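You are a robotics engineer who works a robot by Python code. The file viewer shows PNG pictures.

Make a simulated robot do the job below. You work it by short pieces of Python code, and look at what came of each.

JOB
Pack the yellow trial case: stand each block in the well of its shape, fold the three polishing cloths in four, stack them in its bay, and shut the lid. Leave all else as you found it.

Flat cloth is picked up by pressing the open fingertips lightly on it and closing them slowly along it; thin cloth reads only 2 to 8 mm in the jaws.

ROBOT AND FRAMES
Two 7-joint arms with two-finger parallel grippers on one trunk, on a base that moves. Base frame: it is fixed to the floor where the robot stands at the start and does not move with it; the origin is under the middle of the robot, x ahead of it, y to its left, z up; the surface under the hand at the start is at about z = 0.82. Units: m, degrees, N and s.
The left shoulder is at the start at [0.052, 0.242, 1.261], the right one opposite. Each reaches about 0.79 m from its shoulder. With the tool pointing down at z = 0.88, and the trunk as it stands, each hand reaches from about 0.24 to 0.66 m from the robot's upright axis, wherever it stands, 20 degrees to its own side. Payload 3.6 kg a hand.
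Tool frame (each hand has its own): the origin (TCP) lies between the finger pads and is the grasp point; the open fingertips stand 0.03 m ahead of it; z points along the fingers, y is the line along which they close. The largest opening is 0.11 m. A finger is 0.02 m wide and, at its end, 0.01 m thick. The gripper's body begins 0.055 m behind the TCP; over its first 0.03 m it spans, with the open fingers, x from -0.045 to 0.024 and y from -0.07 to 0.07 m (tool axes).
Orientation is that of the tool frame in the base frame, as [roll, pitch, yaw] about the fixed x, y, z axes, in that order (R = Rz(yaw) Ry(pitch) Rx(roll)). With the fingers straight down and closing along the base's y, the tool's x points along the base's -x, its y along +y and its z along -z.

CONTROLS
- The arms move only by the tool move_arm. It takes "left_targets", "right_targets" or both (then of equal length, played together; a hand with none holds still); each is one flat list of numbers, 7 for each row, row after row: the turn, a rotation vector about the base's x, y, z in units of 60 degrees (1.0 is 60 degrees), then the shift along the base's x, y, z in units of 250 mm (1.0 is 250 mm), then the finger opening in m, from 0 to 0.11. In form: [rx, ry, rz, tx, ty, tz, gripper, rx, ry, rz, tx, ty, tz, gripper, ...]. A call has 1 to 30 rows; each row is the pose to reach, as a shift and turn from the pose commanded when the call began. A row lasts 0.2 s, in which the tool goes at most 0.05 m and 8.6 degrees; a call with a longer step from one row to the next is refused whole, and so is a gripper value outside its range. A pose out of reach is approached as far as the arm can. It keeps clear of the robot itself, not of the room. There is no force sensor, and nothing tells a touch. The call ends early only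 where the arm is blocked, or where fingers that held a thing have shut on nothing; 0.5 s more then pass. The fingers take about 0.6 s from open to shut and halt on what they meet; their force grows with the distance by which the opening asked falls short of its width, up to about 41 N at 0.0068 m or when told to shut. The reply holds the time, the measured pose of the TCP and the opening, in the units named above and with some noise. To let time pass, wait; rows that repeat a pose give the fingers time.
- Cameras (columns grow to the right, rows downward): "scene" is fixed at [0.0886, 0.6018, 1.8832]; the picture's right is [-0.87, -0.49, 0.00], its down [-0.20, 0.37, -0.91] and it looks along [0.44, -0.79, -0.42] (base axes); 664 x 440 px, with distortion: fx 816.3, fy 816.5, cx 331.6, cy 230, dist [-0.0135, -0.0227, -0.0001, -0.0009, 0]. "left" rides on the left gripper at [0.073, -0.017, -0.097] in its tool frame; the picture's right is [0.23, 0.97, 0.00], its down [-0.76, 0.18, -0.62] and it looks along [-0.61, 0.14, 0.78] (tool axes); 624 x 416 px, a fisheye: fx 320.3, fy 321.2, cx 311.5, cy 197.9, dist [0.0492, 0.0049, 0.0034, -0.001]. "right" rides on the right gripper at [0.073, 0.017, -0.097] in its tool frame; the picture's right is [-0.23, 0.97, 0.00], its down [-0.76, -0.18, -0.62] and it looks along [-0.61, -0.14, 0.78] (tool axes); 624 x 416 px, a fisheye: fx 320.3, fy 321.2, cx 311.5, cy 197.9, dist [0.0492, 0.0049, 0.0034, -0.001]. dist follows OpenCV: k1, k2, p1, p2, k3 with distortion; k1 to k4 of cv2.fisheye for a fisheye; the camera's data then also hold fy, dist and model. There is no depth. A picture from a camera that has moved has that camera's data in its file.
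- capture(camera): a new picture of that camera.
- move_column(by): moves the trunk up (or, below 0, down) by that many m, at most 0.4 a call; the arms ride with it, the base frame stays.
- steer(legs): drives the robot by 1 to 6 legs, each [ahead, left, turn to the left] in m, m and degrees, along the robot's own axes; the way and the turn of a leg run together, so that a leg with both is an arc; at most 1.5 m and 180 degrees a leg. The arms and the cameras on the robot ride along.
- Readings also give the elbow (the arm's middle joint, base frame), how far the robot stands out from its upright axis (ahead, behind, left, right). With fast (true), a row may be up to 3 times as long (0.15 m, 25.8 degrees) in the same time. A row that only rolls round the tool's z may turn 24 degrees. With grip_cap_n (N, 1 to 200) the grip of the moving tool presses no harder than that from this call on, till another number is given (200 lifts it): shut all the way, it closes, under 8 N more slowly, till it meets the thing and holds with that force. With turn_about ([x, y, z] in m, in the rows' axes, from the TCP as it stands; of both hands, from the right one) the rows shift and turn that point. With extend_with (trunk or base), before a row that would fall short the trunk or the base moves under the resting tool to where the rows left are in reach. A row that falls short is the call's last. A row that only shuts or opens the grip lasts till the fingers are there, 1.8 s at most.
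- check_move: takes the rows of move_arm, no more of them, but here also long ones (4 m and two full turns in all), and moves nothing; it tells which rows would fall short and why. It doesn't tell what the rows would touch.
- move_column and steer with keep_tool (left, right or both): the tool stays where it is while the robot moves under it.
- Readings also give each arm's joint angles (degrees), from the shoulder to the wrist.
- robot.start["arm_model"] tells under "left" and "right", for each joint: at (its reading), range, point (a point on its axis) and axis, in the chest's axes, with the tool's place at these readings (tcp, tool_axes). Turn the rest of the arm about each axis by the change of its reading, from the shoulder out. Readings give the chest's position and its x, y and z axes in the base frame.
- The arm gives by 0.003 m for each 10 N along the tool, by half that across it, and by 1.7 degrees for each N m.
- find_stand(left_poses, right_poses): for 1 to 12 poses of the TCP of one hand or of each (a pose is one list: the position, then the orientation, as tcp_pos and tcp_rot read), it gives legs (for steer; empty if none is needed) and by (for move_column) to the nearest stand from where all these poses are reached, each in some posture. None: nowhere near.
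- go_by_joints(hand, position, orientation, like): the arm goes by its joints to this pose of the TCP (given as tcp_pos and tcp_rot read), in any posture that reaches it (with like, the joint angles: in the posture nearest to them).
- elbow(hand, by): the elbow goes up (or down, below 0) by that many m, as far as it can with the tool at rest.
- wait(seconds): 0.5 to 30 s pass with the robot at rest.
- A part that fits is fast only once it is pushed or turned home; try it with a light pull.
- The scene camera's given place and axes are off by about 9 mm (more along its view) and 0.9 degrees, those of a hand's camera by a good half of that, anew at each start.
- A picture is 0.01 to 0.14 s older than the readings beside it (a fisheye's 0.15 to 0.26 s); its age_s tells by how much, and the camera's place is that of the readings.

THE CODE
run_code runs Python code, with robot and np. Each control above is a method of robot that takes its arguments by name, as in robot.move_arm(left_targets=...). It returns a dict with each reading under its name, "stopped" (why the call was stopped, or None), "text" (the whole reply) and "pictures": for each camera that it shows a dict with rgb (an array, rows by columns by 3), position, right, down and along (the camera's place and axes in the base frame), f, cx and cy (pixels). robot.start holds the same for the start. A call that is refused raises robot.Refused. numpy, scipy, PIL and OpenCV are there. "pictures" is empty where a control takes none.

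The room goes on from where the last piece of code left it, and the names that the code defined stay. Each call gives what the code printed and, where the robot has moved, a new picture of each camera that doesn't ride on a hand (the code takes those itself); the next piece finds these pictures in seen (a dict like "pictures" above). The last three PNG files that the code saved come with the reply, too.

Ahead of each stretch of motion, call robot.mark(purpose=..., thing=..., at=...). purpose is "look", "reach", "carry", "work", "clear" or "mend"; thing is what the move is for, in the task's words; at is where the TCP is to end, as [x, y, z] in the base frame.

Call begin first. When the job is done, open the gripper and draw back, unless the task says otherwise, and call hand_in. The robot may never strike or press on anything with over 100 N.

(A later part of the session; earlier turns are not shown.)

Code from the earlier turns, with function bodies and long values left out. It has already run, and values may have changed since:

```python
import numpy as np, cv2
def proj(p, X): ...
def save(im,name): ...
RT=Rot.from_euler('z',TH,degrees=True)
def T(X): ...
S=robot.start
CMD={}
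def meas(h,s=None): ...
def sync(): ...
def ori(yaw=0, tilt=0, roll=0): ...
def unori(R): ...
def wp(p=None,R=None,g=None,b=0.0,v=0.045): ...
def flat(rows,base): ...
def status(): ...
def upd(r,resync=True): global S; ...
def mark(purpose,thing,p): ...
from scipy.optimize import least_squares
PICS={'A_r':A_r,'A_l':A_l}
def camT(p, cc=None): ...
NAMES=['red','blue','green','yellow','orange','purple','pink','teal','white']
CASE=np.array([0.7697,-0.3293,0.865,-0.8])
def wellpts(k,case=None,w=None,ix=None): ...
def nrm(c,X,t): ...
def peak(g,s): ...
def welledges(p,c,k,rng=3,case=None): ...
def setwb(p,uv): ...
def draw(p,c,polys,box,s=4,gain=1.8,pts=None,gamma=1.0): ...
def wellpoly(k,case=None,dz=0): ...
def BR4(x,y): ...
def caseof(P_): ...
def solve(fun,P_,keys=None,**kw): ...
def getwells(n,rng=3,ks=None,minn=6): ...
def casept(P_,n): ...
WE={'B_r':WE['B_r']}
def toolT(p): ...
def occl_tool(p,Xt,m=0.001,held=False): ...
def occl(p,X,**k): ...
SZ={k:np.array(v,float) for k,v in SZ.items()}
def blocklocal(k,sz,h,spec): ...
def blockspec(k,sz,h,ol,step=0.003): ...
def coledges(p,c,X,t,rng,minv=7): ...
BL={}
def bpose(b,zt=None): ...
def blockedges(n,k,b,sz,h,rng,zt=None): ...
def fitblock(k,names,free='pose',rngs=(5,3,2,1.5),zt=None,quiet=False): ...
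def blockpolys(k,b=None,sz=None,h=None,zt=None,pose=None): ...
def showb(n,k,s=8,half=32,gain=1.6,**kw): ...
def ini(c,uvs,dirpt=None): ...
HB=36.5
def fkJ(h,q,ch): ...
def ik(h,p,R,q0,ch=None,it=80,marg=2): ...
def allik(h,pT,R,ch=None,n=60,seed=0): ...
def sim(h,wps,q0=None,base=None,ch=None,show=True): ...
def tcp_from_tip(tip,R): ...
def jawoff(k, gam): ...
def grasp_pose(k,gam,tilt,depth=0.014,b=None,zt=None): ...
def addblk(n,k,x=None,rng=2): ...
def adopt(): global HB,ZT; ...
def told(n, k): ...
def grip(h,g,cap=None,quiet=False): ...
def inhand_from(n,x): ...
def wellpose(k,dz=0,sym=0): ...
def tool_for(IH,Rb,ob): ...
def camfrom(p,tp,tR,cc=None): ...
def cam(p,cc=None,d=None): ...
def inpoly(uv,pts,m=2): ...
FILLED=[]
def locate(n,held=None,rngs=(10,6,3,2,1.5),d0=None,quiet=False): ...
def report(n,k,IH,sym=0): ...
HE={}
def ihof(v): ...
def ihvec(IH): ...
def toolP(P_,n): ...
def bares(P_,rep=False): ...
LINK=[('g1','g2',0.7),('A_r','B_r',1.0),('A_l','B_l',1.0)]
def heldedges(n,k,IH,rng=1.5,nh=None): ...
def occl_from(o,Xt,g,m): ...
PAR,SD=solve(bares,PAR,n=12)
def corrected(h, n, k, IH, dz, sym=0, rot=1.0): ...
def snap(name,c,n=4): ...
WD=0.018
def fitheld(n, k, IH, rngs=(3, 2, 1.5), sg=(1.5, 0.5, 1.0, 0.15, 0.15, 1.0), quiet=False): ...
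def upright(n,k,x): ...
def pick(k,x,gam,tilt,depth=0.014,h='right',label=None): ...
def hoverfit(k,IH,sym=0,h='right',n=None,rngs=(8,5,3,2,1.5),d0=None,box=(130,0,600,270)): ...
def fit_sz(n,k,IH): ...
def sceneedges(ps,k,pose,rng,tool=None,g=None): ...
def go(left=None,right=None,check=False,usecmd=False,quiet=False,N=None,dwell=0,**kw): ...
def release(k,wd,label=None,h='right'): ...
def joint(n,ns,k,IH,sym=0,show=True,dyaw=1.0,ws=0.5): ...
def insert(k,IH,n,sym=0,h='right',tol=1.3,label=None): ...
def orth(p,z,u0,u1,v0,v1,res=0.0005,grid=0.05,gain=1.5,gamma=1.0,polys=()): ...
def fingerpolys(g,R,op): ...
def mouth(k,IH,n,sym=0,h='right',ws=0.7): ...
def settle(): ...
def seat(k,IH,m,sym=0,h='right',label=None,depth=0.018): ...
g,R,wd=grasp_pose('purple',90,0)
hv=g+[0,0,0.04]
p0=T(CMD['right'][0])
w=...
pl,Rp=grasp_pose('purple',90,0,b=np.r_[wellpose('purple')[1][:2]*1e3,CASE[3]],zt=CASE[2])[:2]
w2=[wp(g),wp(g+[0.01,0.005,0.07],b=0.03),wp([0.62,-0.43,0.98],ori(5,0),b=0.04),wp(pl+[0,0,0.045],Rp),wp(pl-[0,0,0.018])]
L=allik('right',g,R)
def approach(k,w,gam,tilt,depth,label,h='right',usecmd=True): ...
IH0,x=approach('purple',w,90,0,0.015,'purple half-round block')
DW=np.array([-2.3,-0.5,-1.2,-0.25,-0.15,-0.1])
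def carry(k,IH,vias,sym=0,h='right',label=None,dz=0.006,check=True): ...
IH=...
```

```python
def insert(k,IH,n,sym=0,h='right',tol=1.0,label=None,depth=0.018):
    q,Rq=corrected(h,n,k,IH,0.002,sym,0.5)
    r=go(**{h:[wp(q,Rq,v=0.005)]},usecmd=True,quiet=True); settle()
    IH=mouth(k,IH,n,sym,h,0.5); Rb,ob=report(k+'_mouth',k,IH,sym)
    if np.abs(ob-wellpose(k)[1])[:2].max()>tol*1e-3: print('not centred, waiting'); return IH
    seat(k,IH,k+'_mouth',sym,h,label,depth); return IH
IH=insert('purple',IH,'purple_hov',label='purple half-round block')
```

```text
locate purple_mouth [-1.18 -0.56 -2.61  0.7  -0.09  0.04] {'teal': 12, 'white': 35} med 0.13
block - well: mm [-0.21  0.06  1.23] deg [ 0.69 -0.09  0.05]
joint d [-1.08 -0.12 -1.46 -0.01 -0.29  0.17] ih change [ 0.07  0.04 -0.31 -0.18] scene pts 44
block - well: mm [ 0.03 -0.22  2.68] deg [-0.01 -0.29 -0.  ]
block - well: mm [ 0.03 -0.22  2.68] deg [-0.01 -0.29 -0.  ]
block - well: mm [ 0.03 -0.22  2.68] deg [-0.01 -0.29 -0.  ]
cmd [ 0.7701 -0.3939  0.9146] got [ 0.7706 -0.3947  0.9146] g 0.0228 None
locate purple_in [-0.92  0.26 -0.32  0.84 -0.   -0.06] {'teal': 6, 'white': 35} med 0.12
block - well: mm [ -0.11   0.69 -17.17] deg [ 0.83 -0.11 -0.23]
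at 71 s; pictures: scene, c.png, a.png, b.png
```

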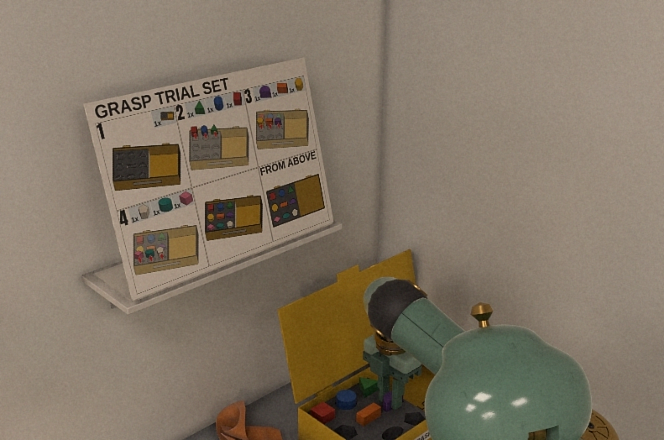

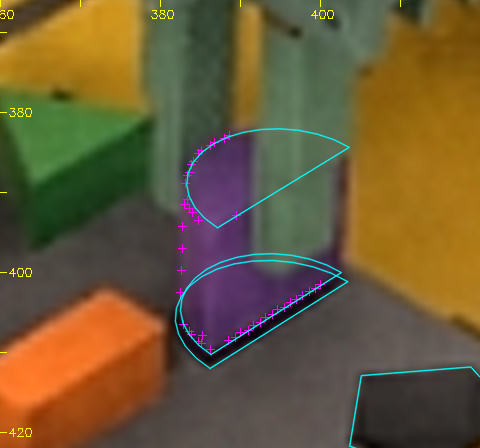

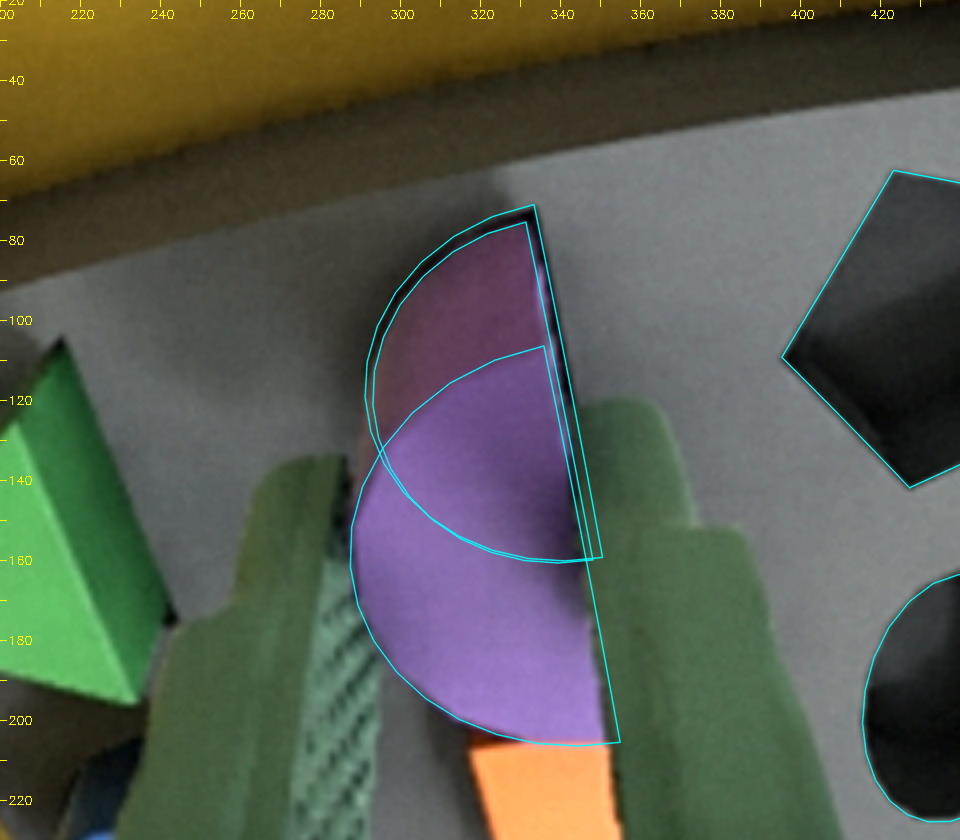

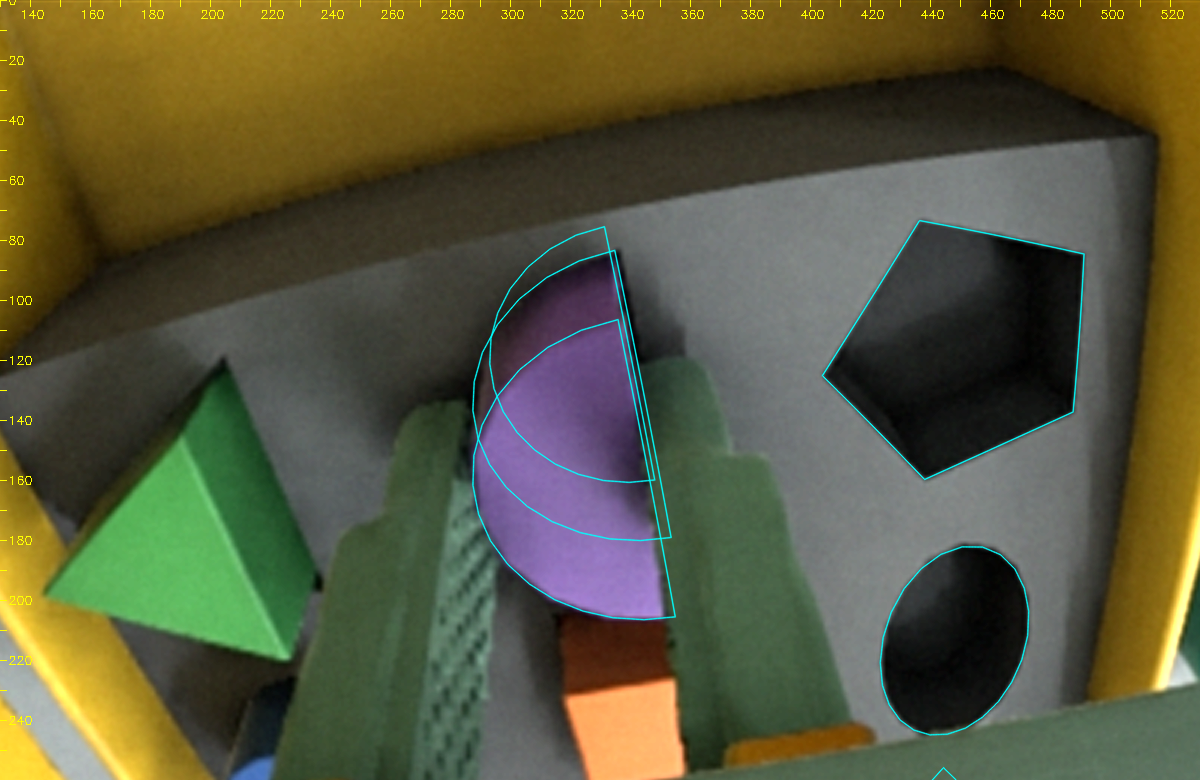

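```python
def locate(n,held=None,rngs=(10,6,3,2,1.5),d0=None,quiet=False):
    p=PICS[n]; d=np.array(d0 if d0 is not None else p.get('d',np.zeros(6)),float); p['d']=d
    for rng in rngs:
        c=cam(p); E={}
        masks=[]
        if held is not None: masks.append(proj(camT(p),np.concatenate(blockpolys(held[0],pose=held[1]))))
        for k in FILLED: masks.append(proj(c,np.concatenate(blockpolys(k,pose=wellpose(k,0),h=HB-WD*1e3))))
        for k in NAMES:
            if k in FILLED: continue
            ix,e_,n_=welledges(p,c,k,rng)
            if len(ix)==0: continue
            ok=~occl(p,wellpts(k,ix=ix)[0],m=0.0015)
            for m in masks: ok&=~inpoly(e_,m)
            if ok.sum()>=3: E[k]=(ix[ok],e_[ok],n_[ok])
        X=np.concatenate([wellpts(k,ix=v[0])[0] for k,v in E.items()]); e_=np.concatenate([v[1] for v in E.values()]); n_=np.concatenate([v[2] for v in E.values()])
        def f(d):
            e=((proj(cam(p,None,d),X)-e_)*n_).sum(1); s=max(0.4,rng/4)
            return np.r_[np.sign(e)*s*np.sqrt(np.log1p((e/s)**2)),(d-[-1.2,-0.4,-1.4,0,-0.1,0])/[3,3,1.5,.3,.3,.4]]
        r=least_squares(f,d,x_scale=[1,1,1,.2,.2,.2]); d=r.x; p['d']=d
    if not quiet: print('locate',n,np.round(d,2),{k:len(v[0]) for k,v in E.items()},'med',np.median(np.abs(r.fun)).round(2))
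    p['E']=E; return d
DW=np.array([-1.0,-0.3,-1.5,0,-0.15,0])
g,R,wd=grasp_pose('yellow',90,0); hv=g+[0,0,0.04]; print(g,unori(R),wd)
p0=T(CMD['right'][0])
w=[wp(p0+[0,0,0.05],b=0.025,v=0.03,g=0.032),wp([0.795,-0.24,0.965],b=0.04),wp(hv+[0,-0.005,0.04],R,0.05,b=0.03),wp(hv,v=0.03)]
if go(right=w+[wp(g)],check=True):
    release('purple',0.032,'purple half-round block')
    IH0,x=approach('yellow',w,90,0,0.015,'yellow hexagon block')
```

```text
[ 0.8104 -0.1479  0.8732] [86.1394 -0.      0.    ] 0.03758550252424464
11 rows: every row is in reach
yellow [ 809.9 -146.4   -4.2   21.7    0.    37.7  820.8] n [71] med 0.11
right opening 0.0372 None
expected width 0.0376
held yellow [-0.52 -0.66  0.34 -0.08  0.    0.25] n 96 med 0.33 o [-1.2 -0.2 52.9]
left T [0.4711 0.2899 1.0596] ypr [16.4 -0.1  0.1] g 0.1098 elb [0.29  0.512 1.285] q [135.4, 47.6, -112.1, 126.4, 141.7, -97.2, 102.3]
right T [ 0.8104 -0.1471  0.8734] ypr [85.8  0.   0.1] g 0.0372 elb [ 0.568 -0.057  1.196] q [110.1, -17.2, 129.7, 69.8, 45.6, 71.1, 48.2]
t 76.5 chest [0.2115 0.0174 1.1626] stopped None
at 76 s; pictures: scene, pre.png, held.png
```

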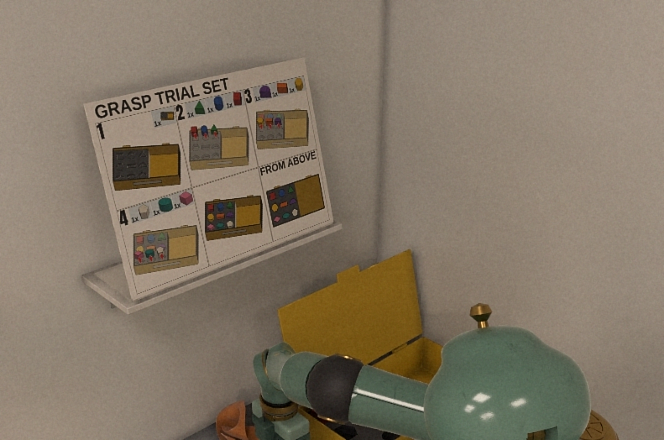

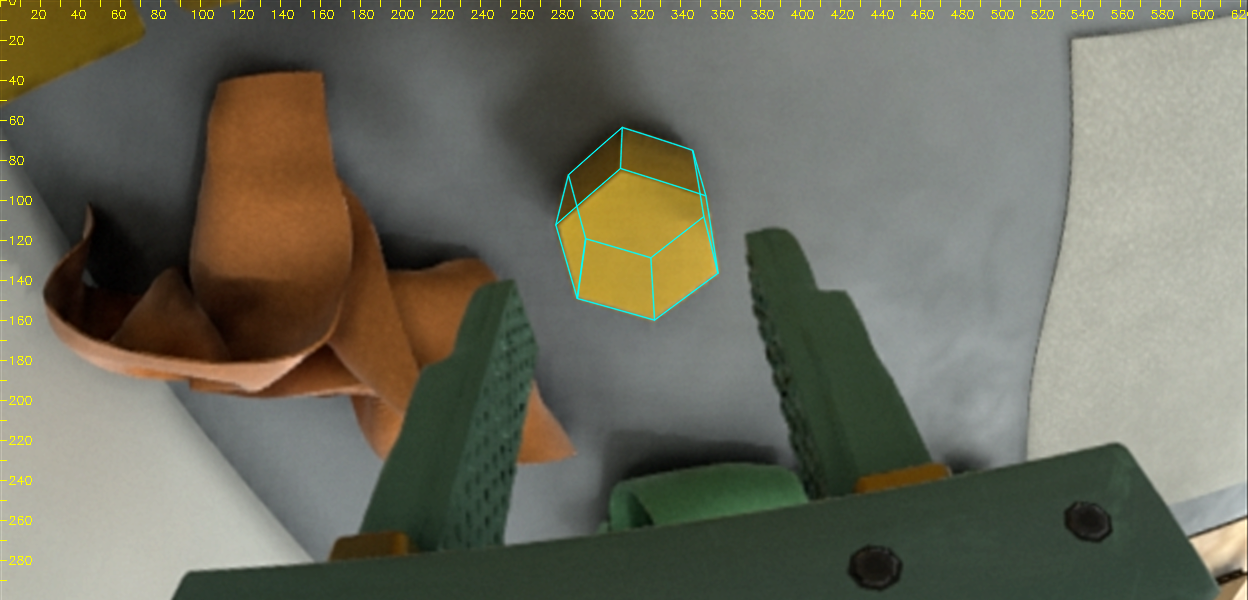

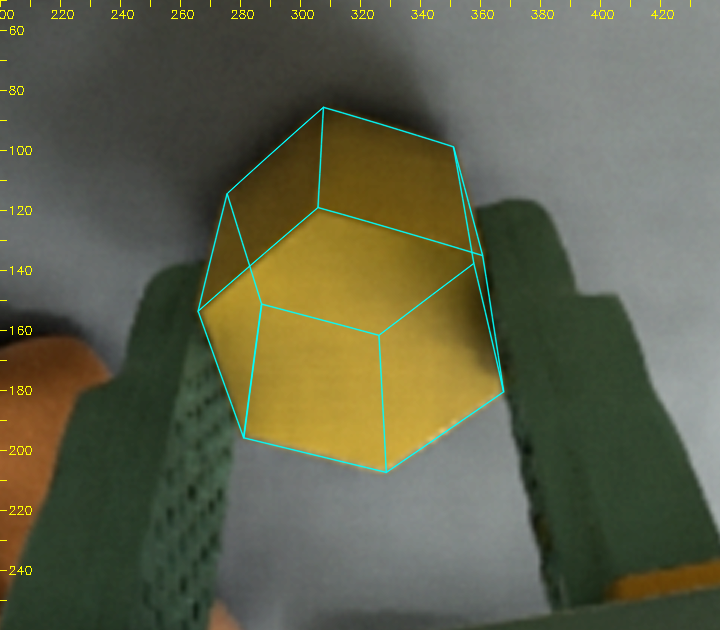

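```python
IH=carry('yellow',IH0,lambda p0,pl,Rp:[wp(p0+[0,0,0.105],b=0.035)],label='yellow hexagon block')
```

```text
to [ 0.7712 -0.2713  0.9398] [89.2759  0.0773  0.0976]
8 rows: every row is in reach
left T [0.4708 0.2899 1.0601] ypr [16.4 -0.1  0.1] g 0.1098 elb [0.29  0.512 1.285] q [135.5, 47.6, -112.0, 126.4, 141.8, -97.3, 102.3]
right T [ 0.7709 -0.2711  0.9401] ypr [89.2  0.1  0.1] g 0.0372 elb [ 0.574 -0.11   1.268] q [123.7, -7.4, 130.4, 86.0, 40.0, 68.8, 27.1]
t 78.5 chest [0.2112 0.0173 1.1624] stopped None
held yellow [-0.02 -0.09 -0.04 -0.8   0.01 -0.11] n 96 med 0.27 o [-0.8 -0.3 52.9]
locate yellow_hov [-0.33 -1.32 -1.29 -0.02 -0.12  0.03] {'yellow': 6, 'pink': 32, 'teal': 7} med 0.17
block - well: mm [ 0.63 -0.72  6.36] deg [-0.8  -0.   -0.05]
joint d [-0.28 -1.4  -0.89 -0.07 -0.18  0.12] ih change [ 0.47 -0.03 -0.38 -0.12] scene pts 47
block - well: mm [ 0.67 -0.91  7.11] deg [-0.05 -0.07  0.02]
at 79 s; pictures: scene, a.png, c.png
```

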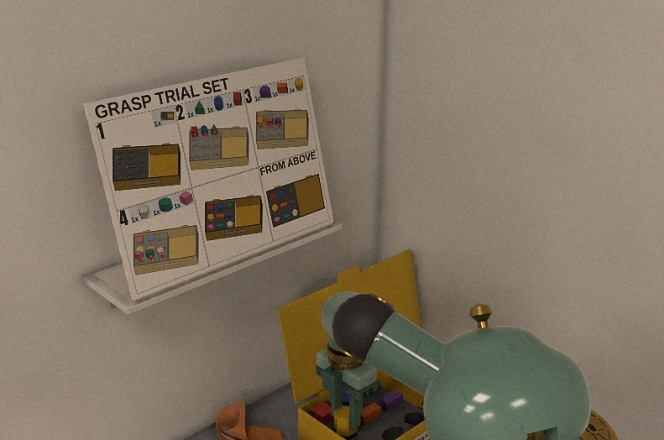

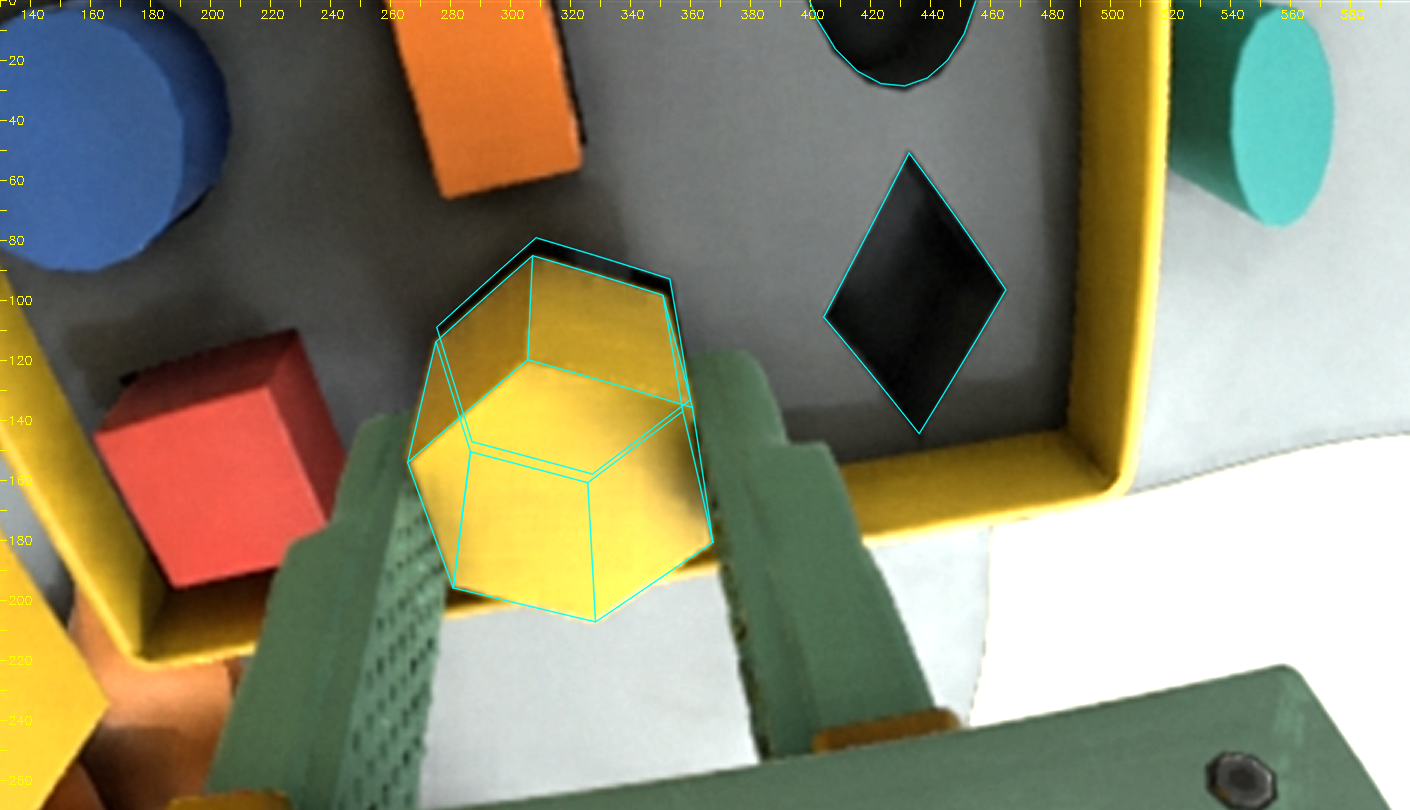

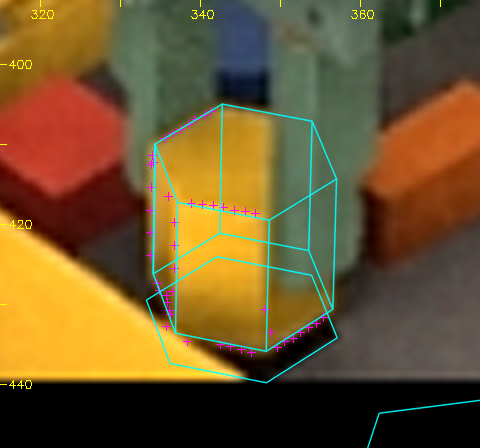

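```python
def seat(k,IH,m,sym=0,h='right',label=None,depth=0.018):
    q1,Rq=corrected(h,m,k,IH,0.0007,sym,0.3); q2=q1-[0,0,depth+0.0007]
    mark('carry',label or k+' block',q2)
    base=CMD[h]; zs=[0,0.002,0.0055,0.010,0.0145,depth+0.0007]
    if T(base[0])[2]-q1[2]>0.0035: zs=[-0.0025]+zs
    rows=[(RT.apply(q1-[0,0,z]),Rq,0.0) for z in zs]
    r=robot.move_arm(**{h+'_targets':flat(rows,base)}); upd(r,False); CMD[h]=rows[-1][:2]
    if r['stopped']: print(r['text']); sync()
    print('cmd',q2,'got',T(meas(h)[0]),'g',S[h+'_grip_width'],S['stopped'])
    p=snap(k+'_in',h,4); p['wb']=PICS['g3']['wb']
    try: locate(k+'_in',(k,IH),d0=PICS[m]['d'],rngs=(4,2,1.5))
    except Exception as ex: p['d']=PICS[m]['d']; print('no wells seen')
    pose=report(k+'_in',k,IH,sym)
    save(draw(p,cam(p),blockpolys(k,pose=pose)+[wellpoly(j) for j in NAMES if j not in FILLED],np.array([130,0,530,260]),3,2.3),'b.png')
    return True
seat('yellow',IH,'yellow_hov',label='yellow hexagon block')
```

```text
cmd [ 0.7705 -0.2704  0.9147] got [ 0.7702 -0.2704  0.9144] g 0.0372 None
locate yellow_in [-0.37 -0.49 -0.08  0.04 -0.03 -0.04] {'pink': 32, 'teal': 5} med 0.18
block - well: mm [ -0.37   0.38 -17.57] deg [ 0.06  0.07 -0.14]
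at 81 s; pictures: scene, b.png
```

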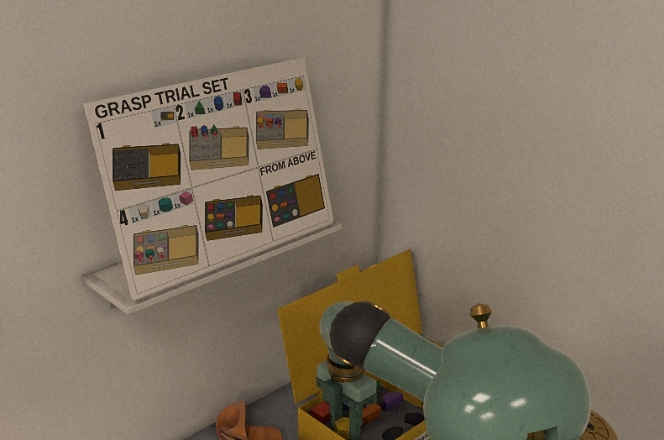

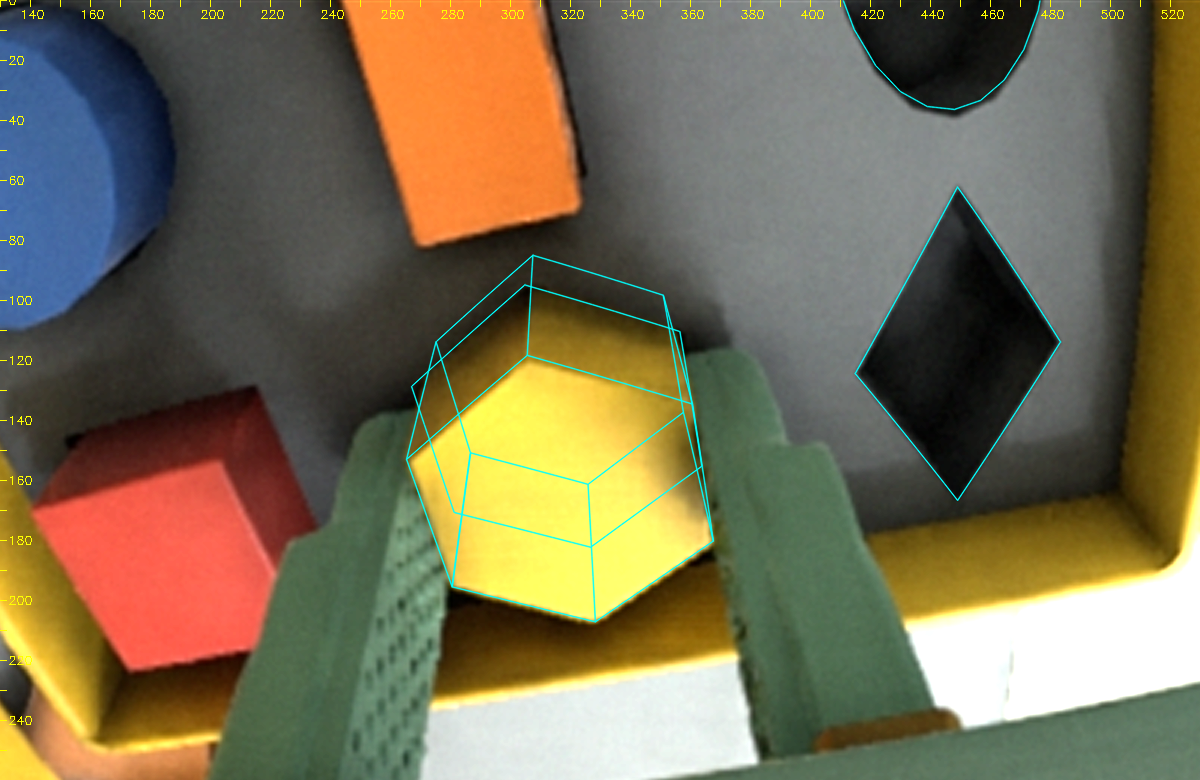

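```python
BL['white'][2]=44.05; SZ['white']=np.array([21.7,0])
g,R,wd=grasp_pose('white',18,0); hv=g+[0,0,0.04]; print(g,unori(R),wd)
p0=T(CMD['right'][0])
w=[wp(p0+[0,0,0.05],b=0.025,v=0.03,g=0.044),wp([0.62,-0.43,0.965],b=0.04),wp(hv+[0.005,0.005,0.03],R,0.058,b=0.02),wp(hv,v=0.03)]
if go(right=w+[wp(g)],check=True):
    sim('right',w+[wp(g)])
    release('yellow',0.044,'yellow hexagon block')
    IH0,x=approach('white',w,18,0,0.015,'white pentagon block')
```

```text
[ 0.5613 -0.4851  0.8732] [62.05 -0.    0.  ] 0.03925566877793636
13 rows: every row is in reach
sim err 0.0 q [130.  26. 124. 110.  60.  46.   4.] elbow [ 0.574 -0.293  1.279] min v -0.293
white [ 560.6 -485.8   44.4   21.7    0.    37.7  819.5] n [44] med 0.05
right opening 0.0388 None
expected width 0.0393
held white [-0.14  0.15 -0.07  0.01  0.03 -0.75] n 69 med 0.32 o [ 0.1  1.7 52.5]
left T [0.471  0.2898 1.0598] ypr [16.4 -0.1  0.1] g 0.1098 elb [0.29  0.512 1.285] q [135.4, 47.5, -112.1, 126.4, 141.7, -97.2, 102.3]
right T [ 0.5622 -0.4863  0.8721] ypr [62.2 -0.1  0.1] g 0.0388 elb [ 0.574 -0.293  1.277] q [128.9, 25.7, 123.5, 109.1, 59.7, 46.4, 3.9]
t 86.8 chest [0.2113 0.0172 1.1627] stopped None
at 87 s; pictures: scene, pre.png, held.png
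```

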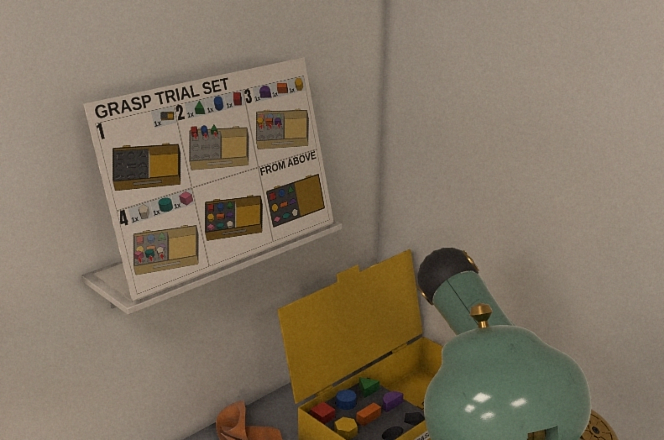

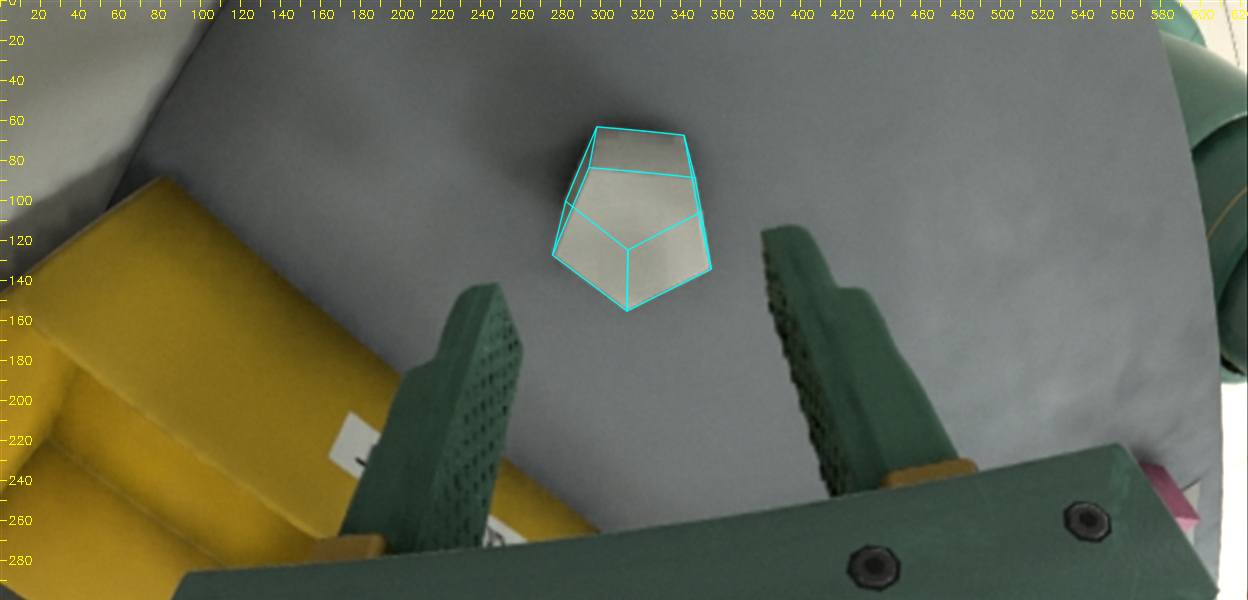

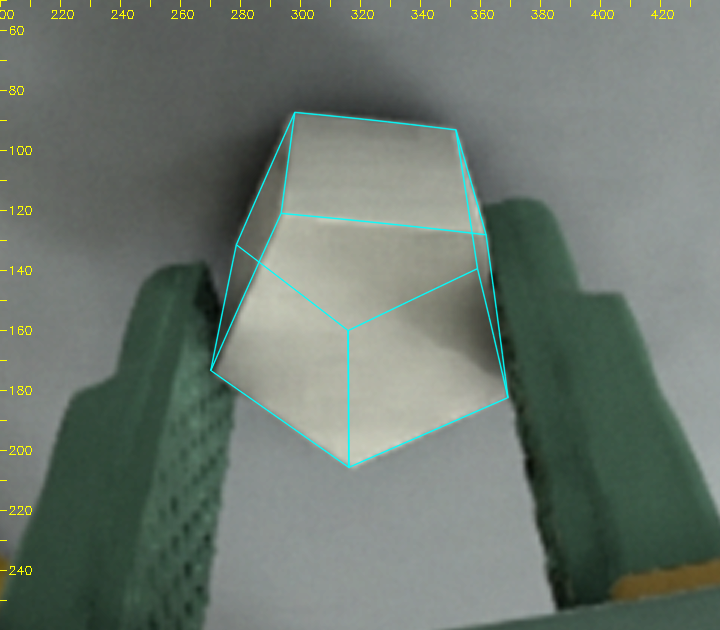

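```python
DW=np.array([-2.0,-0.5,-1.5,0,-0.15,0])
IH=carry('white',IH0,lambda p0,pl,Rp:[wp(p0+[0.01,0.008,0.105],ori(50,0),b=0.04)],label='white pentagon block')
```

```text
to [ 0.7101 -0.3948  0.9394] [18.0928 -0.075   0.0813]
10 rows: every row is in reach
left T [0.471  0.2899 1.0598] ypr [16.4 -0.1  0.1] g 0.1098 elb [0.29  0.512 1.285] q [135.4, 47.6, -112.1, 126.4, 141.7, -97.2, 102.3]
right T [ 0.7105 -0.3955  0.9393] ypr [18.1 -0.  -0.1] g 0.0388 elb [ 0.595 -0.151  1.235] q [115.8, 0.0, 113.0, 93.5, 51.6, 79.1, 68.6]
t 89.2 chest [0.2114 0.0174 1.1627] stopped None
held white [-0.22  0.18 -0.08  0.01  0.63  0.13] n 69 med 0.26 o [ 0.2  2.  52.5]
locate white_hov [-0.62  0.2  -1.32  0.01 -0.09  0.11] {'pink': 32, 'teal': 23, 'white': 17} med 0.18
block - well: mm [ 1.62 -0.01  6.4 ] deg [-0.13  0.41  0.25]
joint d [-0.51  0.06 -1.4   0.08 -0.07  0.17] ih change [ 0.45  0.21 -0.85  0.3 ] scene pts 36
block - well: mm [ 1.39 -0.27  7.07] deg [-0.07 -0.2   0.48]
at 90 s; pictures: scene, a.png, c.png
```

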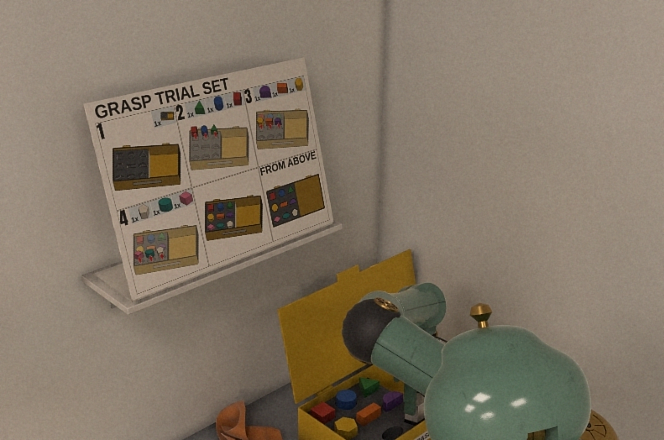

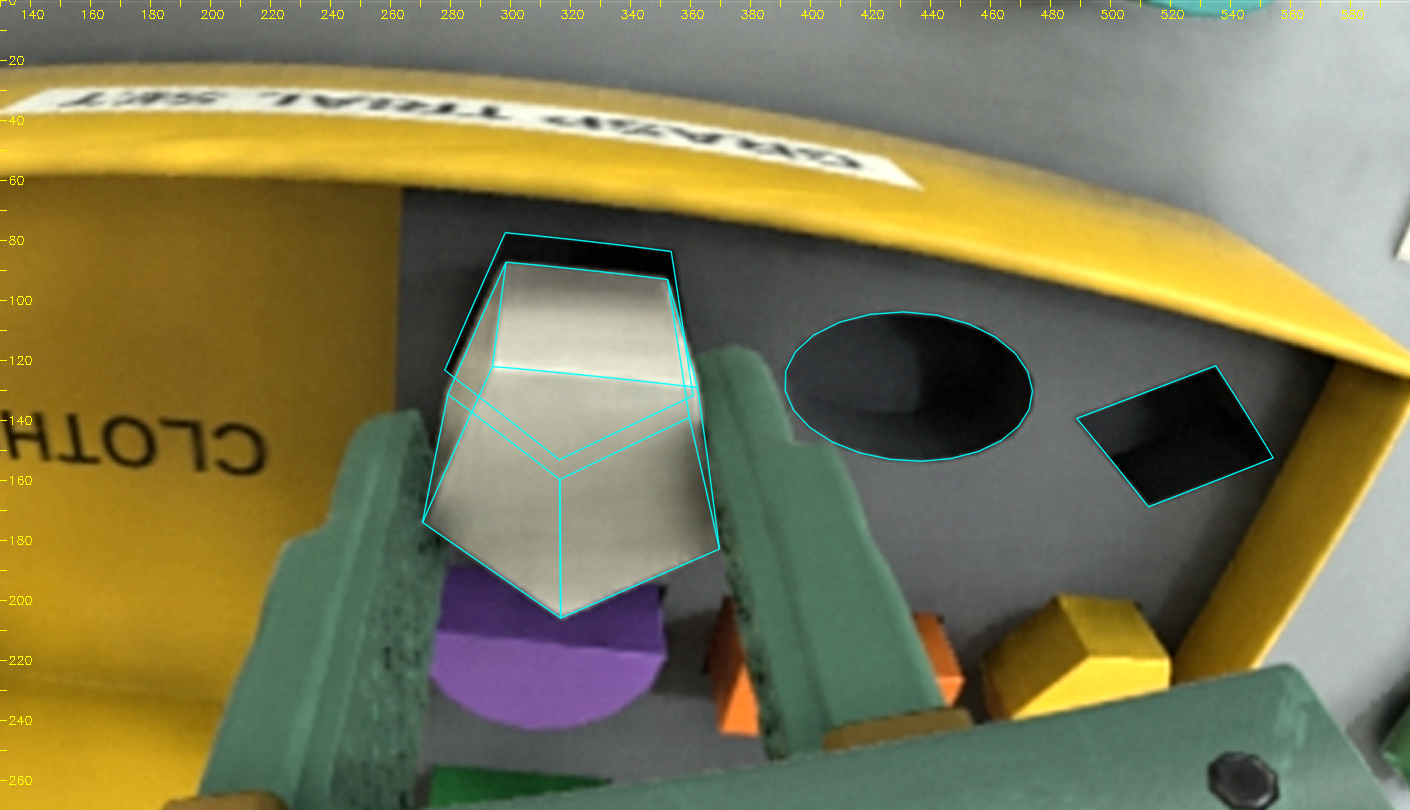

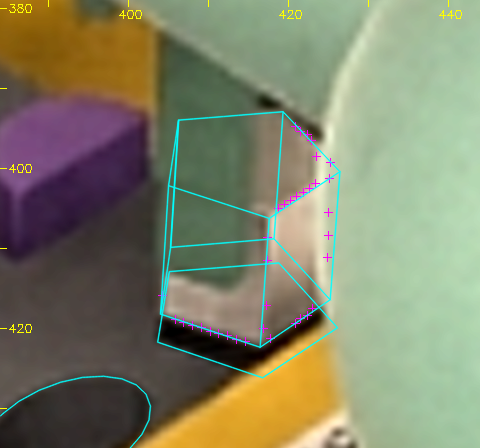

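```python
seat('white',IH,'white_hov',label='white pentagon block')
SZ['teal']=np.array([47.1,27.4])
g,R,wd=grasp_pose('teal',90,0); hv=g+[0,0,0.04]; print(g,unori(R),wd)
p0=T(CMD['right'][0])
w=[wp(p0+[0,0,0.05],b=0.025,v=0.03,g=0.044),wp(hv+[0.01,-0.01,0.05],R,0.045,b=0.03),wp(hv,v=0.03)]
go(right=w+[wp(g)],check=True); sim('right',w+[wp(g)])
```

```text
cmd [ 0.7087 -0.3946  0.9143] got [ 0.7086 -0.3946  0.9143] g 0.0388 None
locate white_in [-0.62 -0.01 -0.99  0.07 -0.07 -0.05] {'pink': 20, 'teal': 21} med 0.17
block - well: mm [ -0.45   0.72 -17.72] deg [-0.11 -0.1  -0.15]
[ 0.617  -0.2885  0.8732] [98.7277 -0.      0.    ] 0.0274
16 rows: every row is in reach
sim err 0.0002 q [129.  -6. 141. 122.  72.  43. -12.] elbow [ 0.566 -0.119  1.292] min v -0.149
at 92 s; pictures: scene, b.png
```

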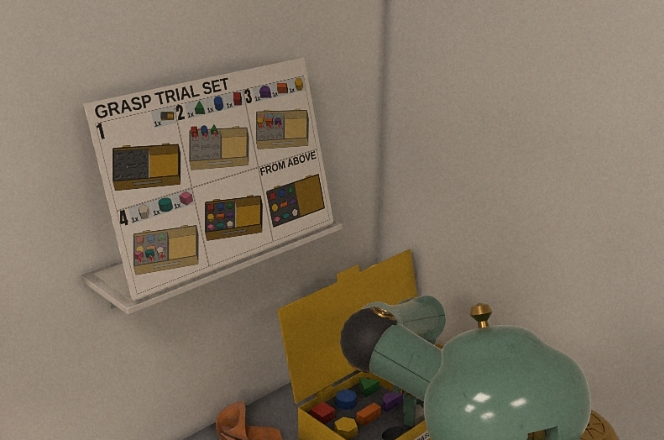

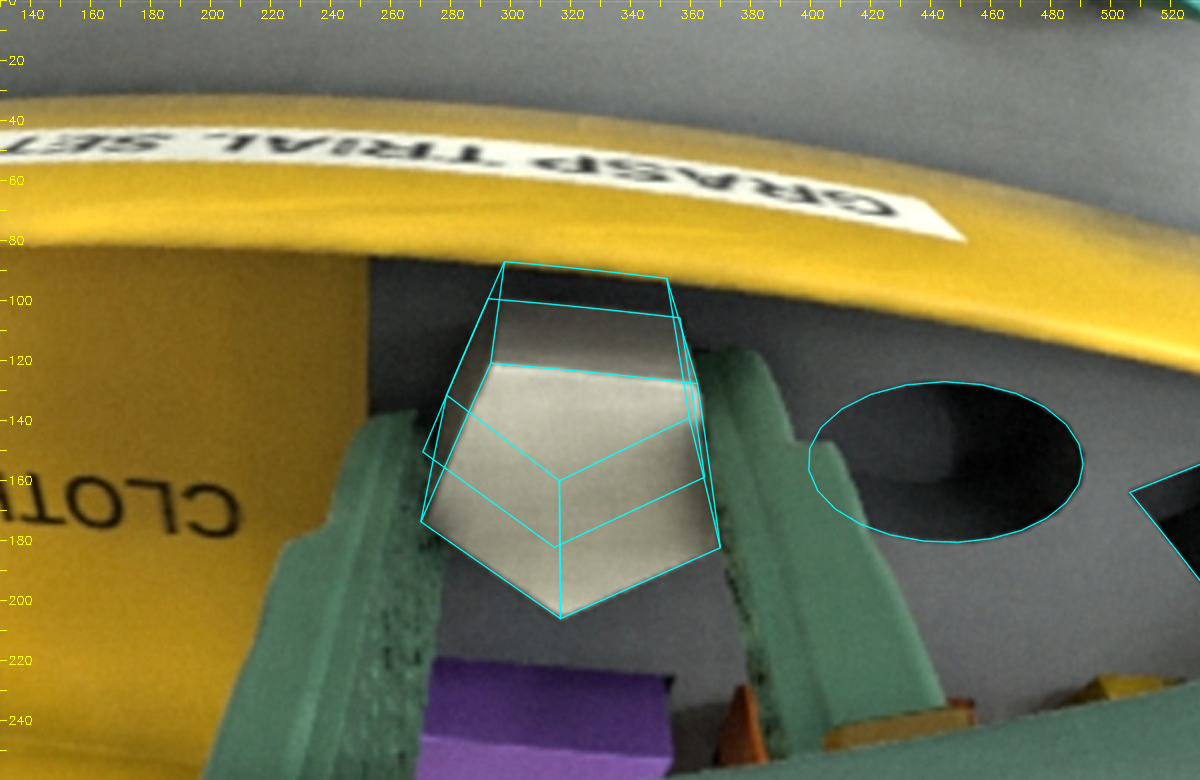

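```python
LINK[:]=[('A_r','B_r',1.0),('A_l','B_l',1.0)]; HE.pop(('g3s','green','g3'))
SZk={k:v.copy() for k,v in SZ.items()}; BLk={k:v.copy() for k,v in BL.items()}
for n in ('white_hov','purple_hov','yellow_hov','orange_mouth'):
    WE[n]=PICS[n]['E']; PAR['d_'+n]=PICS[n]['d'].copy()
PAR,SD=solve(bares,PAR,n=8); adopt()
for k in PAR:
    if k[0] in 'wsc' or k in('box','hb','lid') or k.startswith('d_'): print(k,np.round(PAR[k],2))
for k in ('white','purple'): BL[k]=BLk[k]
for k in ('white','purple','red','green'): SZ[k]=SZk[k]
release('white',0.044,'white pentagon block')
IH0,x=approach('teal',w,90,0,0.015,'teal oval block')
```

```text
cc_right [-2.    1.38  6.98 -0.27 -0.04 -0.78]
cc_left [-1.27  1.13 16.42 -0.41 -0.62  0.17]
cc_scene [ 1.73  5.39 12.41 -0.63 -0.5  -0.79]
case [ 769.8  -332.26  879.33   -0.43]
box [ 95.18  94.49  96.86 269.24 819.56 899.76]
lid [ 99.36 907.52 192.99  14.26]
cl1 [ 667.31 -169.56]
cl2 [663.17  89.66]
cl3 [402.25  87.36]
w_red [61.86 61.97 35.97  0.  ]
w_blue [61.81 -0.03 41.77 -0.  ]
w_green [ 61.74 -61.94  26.84   0.  ]
w_yellow [-0.01 61.88 23.12 -0.  ]
w_orange [ 0.02  0.09 49.74 22.03]
w_purple [  0.73 -61.97  49.67  25.95]
w_pink [-61.88  61.96  53.24  33.54]
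w_teal [-61.96  -0.07  49.27  29.67]
w_white [-61.97 -61.85  23.03  -0.  ]
d_A_r [ 0.14  0.31 -1.25  0.05 -0.07  0.12]
d_B_r [ 1.12  0.2  -1.96  0.01 -0.07  0.1 ]
d_A_l [ 1.18 -1.08  1.47 -0.06 -0.11 -0.07]
d_B_l [ 2.16 -1.41  1.03 -0.02 -0.04 -0.  ]
hb [37.65]
s_green [24.47 -0.  ]
s_white [16.93 -0.  ]
s_red [33.59 -0.  ]
s_teal [46.81 27.31]
s_pink [49.01 30.58]
s_purple [46.76 23.26]
d_g1 [-1.87  1.81  1.86  0.02  0.14  0.15]
d_g2 [-1.21  1.15  0.65  0.04 -0.05  0.06]
d_g3 [-0.95 -1.01 -1.43 -0.25 -0.13  0.02]
d_white_hov [-0.51  0.05 -1.4   0.08 -0.07  0.17]
d_purple_hov [-0.48 -0.3  -1.47  0.08 -0.16  0.06]
d_yellow_hov [-0.28 -1.41 -0.89 -0.07 -0.17  0.12]
d_orange_mouth [-2.75 -0.41 -1.64 -0.33 -0.23 -0.23]
teal [ 617.8 -287.9    7.4   46.8   27.3   37.7  819.3] n [45] med 0.12
right opening 0.0266 None
expected width 0.0273
held teal [-0.25 -1.08  0.2  -0.01 -0.    0.25] n 63 med 0.22 o [-0.3 -0.1 52.8]
left T [0.4709 0.29   1.0598] ypr [16.4 -0.1  0.1] g 0.1098 elb [0.29  0.512 1.285] q [135.3, 47.5, -112.1, 126.4, 141.6, -97.2, 102.3]
right T [ 0.6187 -0.2879  0.8719] ypr [97.2  0.1 -0.1] g 0.0266 elb [ 0.567 -0.111  1.285] q [127.5, -7.0, 139.2, 121.4, 72.7, 45.1, -12.0]
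t 98.0 chest [0.2111 0.0174 1.163 ] stopped None
at 98 s; pictures: scene, pre.png, held.png
```

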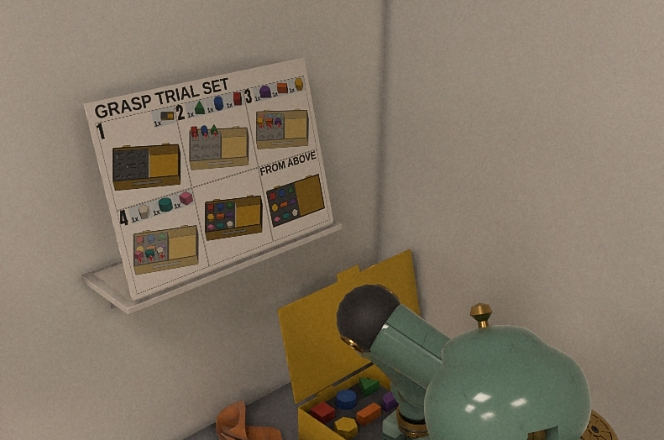

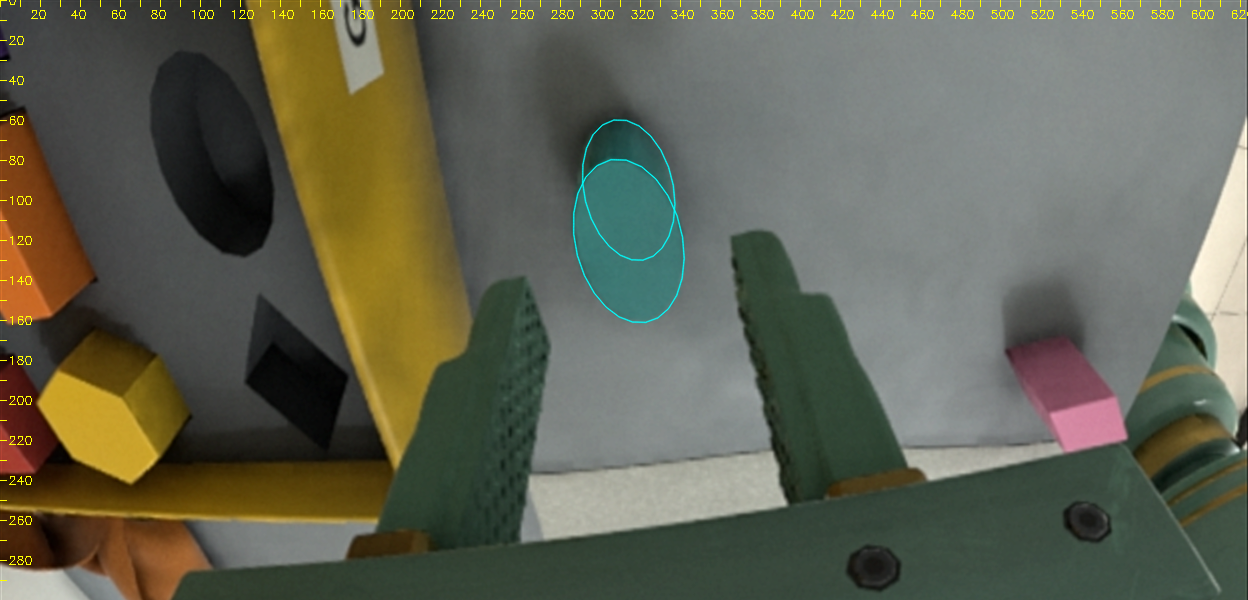

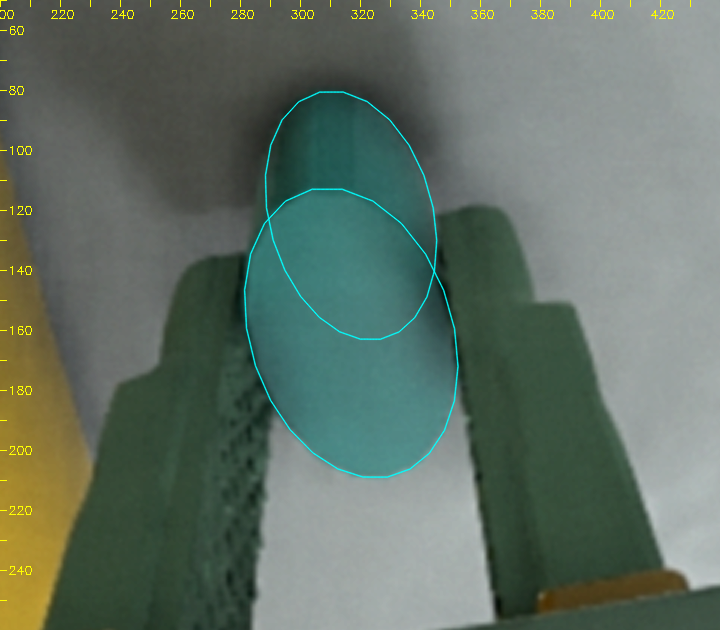

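```python
DW=np.array([-0.6,-0.6,-1.3,0,-0.12,0.1])
IH=carry('teal',IH0,lambda p0,pl,Rp:[wp(p0+[0,0,0.105],b=0.03)],label='teal oval block')
```

```text
to [ 0.7083 -0.3316  0.9394] [89.1435  0.1066 -0.0967]
7 rows: every row is in reach
left T [0.4711 0.29   1.0597] ypr [16.4 -0.1  0.1] g 0.1098 elb [0.29  0.512 1.285] q [135.2, 47.5, -112.1, 126.4, 141.5, -97.1, 102.2]
right T [ 0.7079 -0.3305  0.9391] ypr [89.4 -0.2 -0.2] g 0.0266 elb [ 0.571 -0.129  1.288] q [127.0, -4.4, 127.3, 100.6, 47.1, 63.0, 11.3]
t 99.9 chest [0.211  0.0176 1.1637] stopped None
held teal [ 0.19  0.04 -0.23 -0.03 -0.03  0.37] n 69 med 0.29 o [-0.1 -0.1 52.6]
locate teal_hov [-0.8  -0.37 -1.48  0.   -0.1  -0.01] {'teal': 12} med 0.11
block - well: mm [-0.36  0.05  6.1 ] deg [-0.33 -0.23  0.61]
joint d [-0.81 -0.51 -1.01  0.02 -0.07  0.03] ih change [ 0.49  0.05 -0.58  0.63] scene pts 30
block - well: mm [-0.41 -0.36  6.92] deg [-0.29 -0.17  0.91]
at 100 s; pictures: scene, a.png, c.png
```

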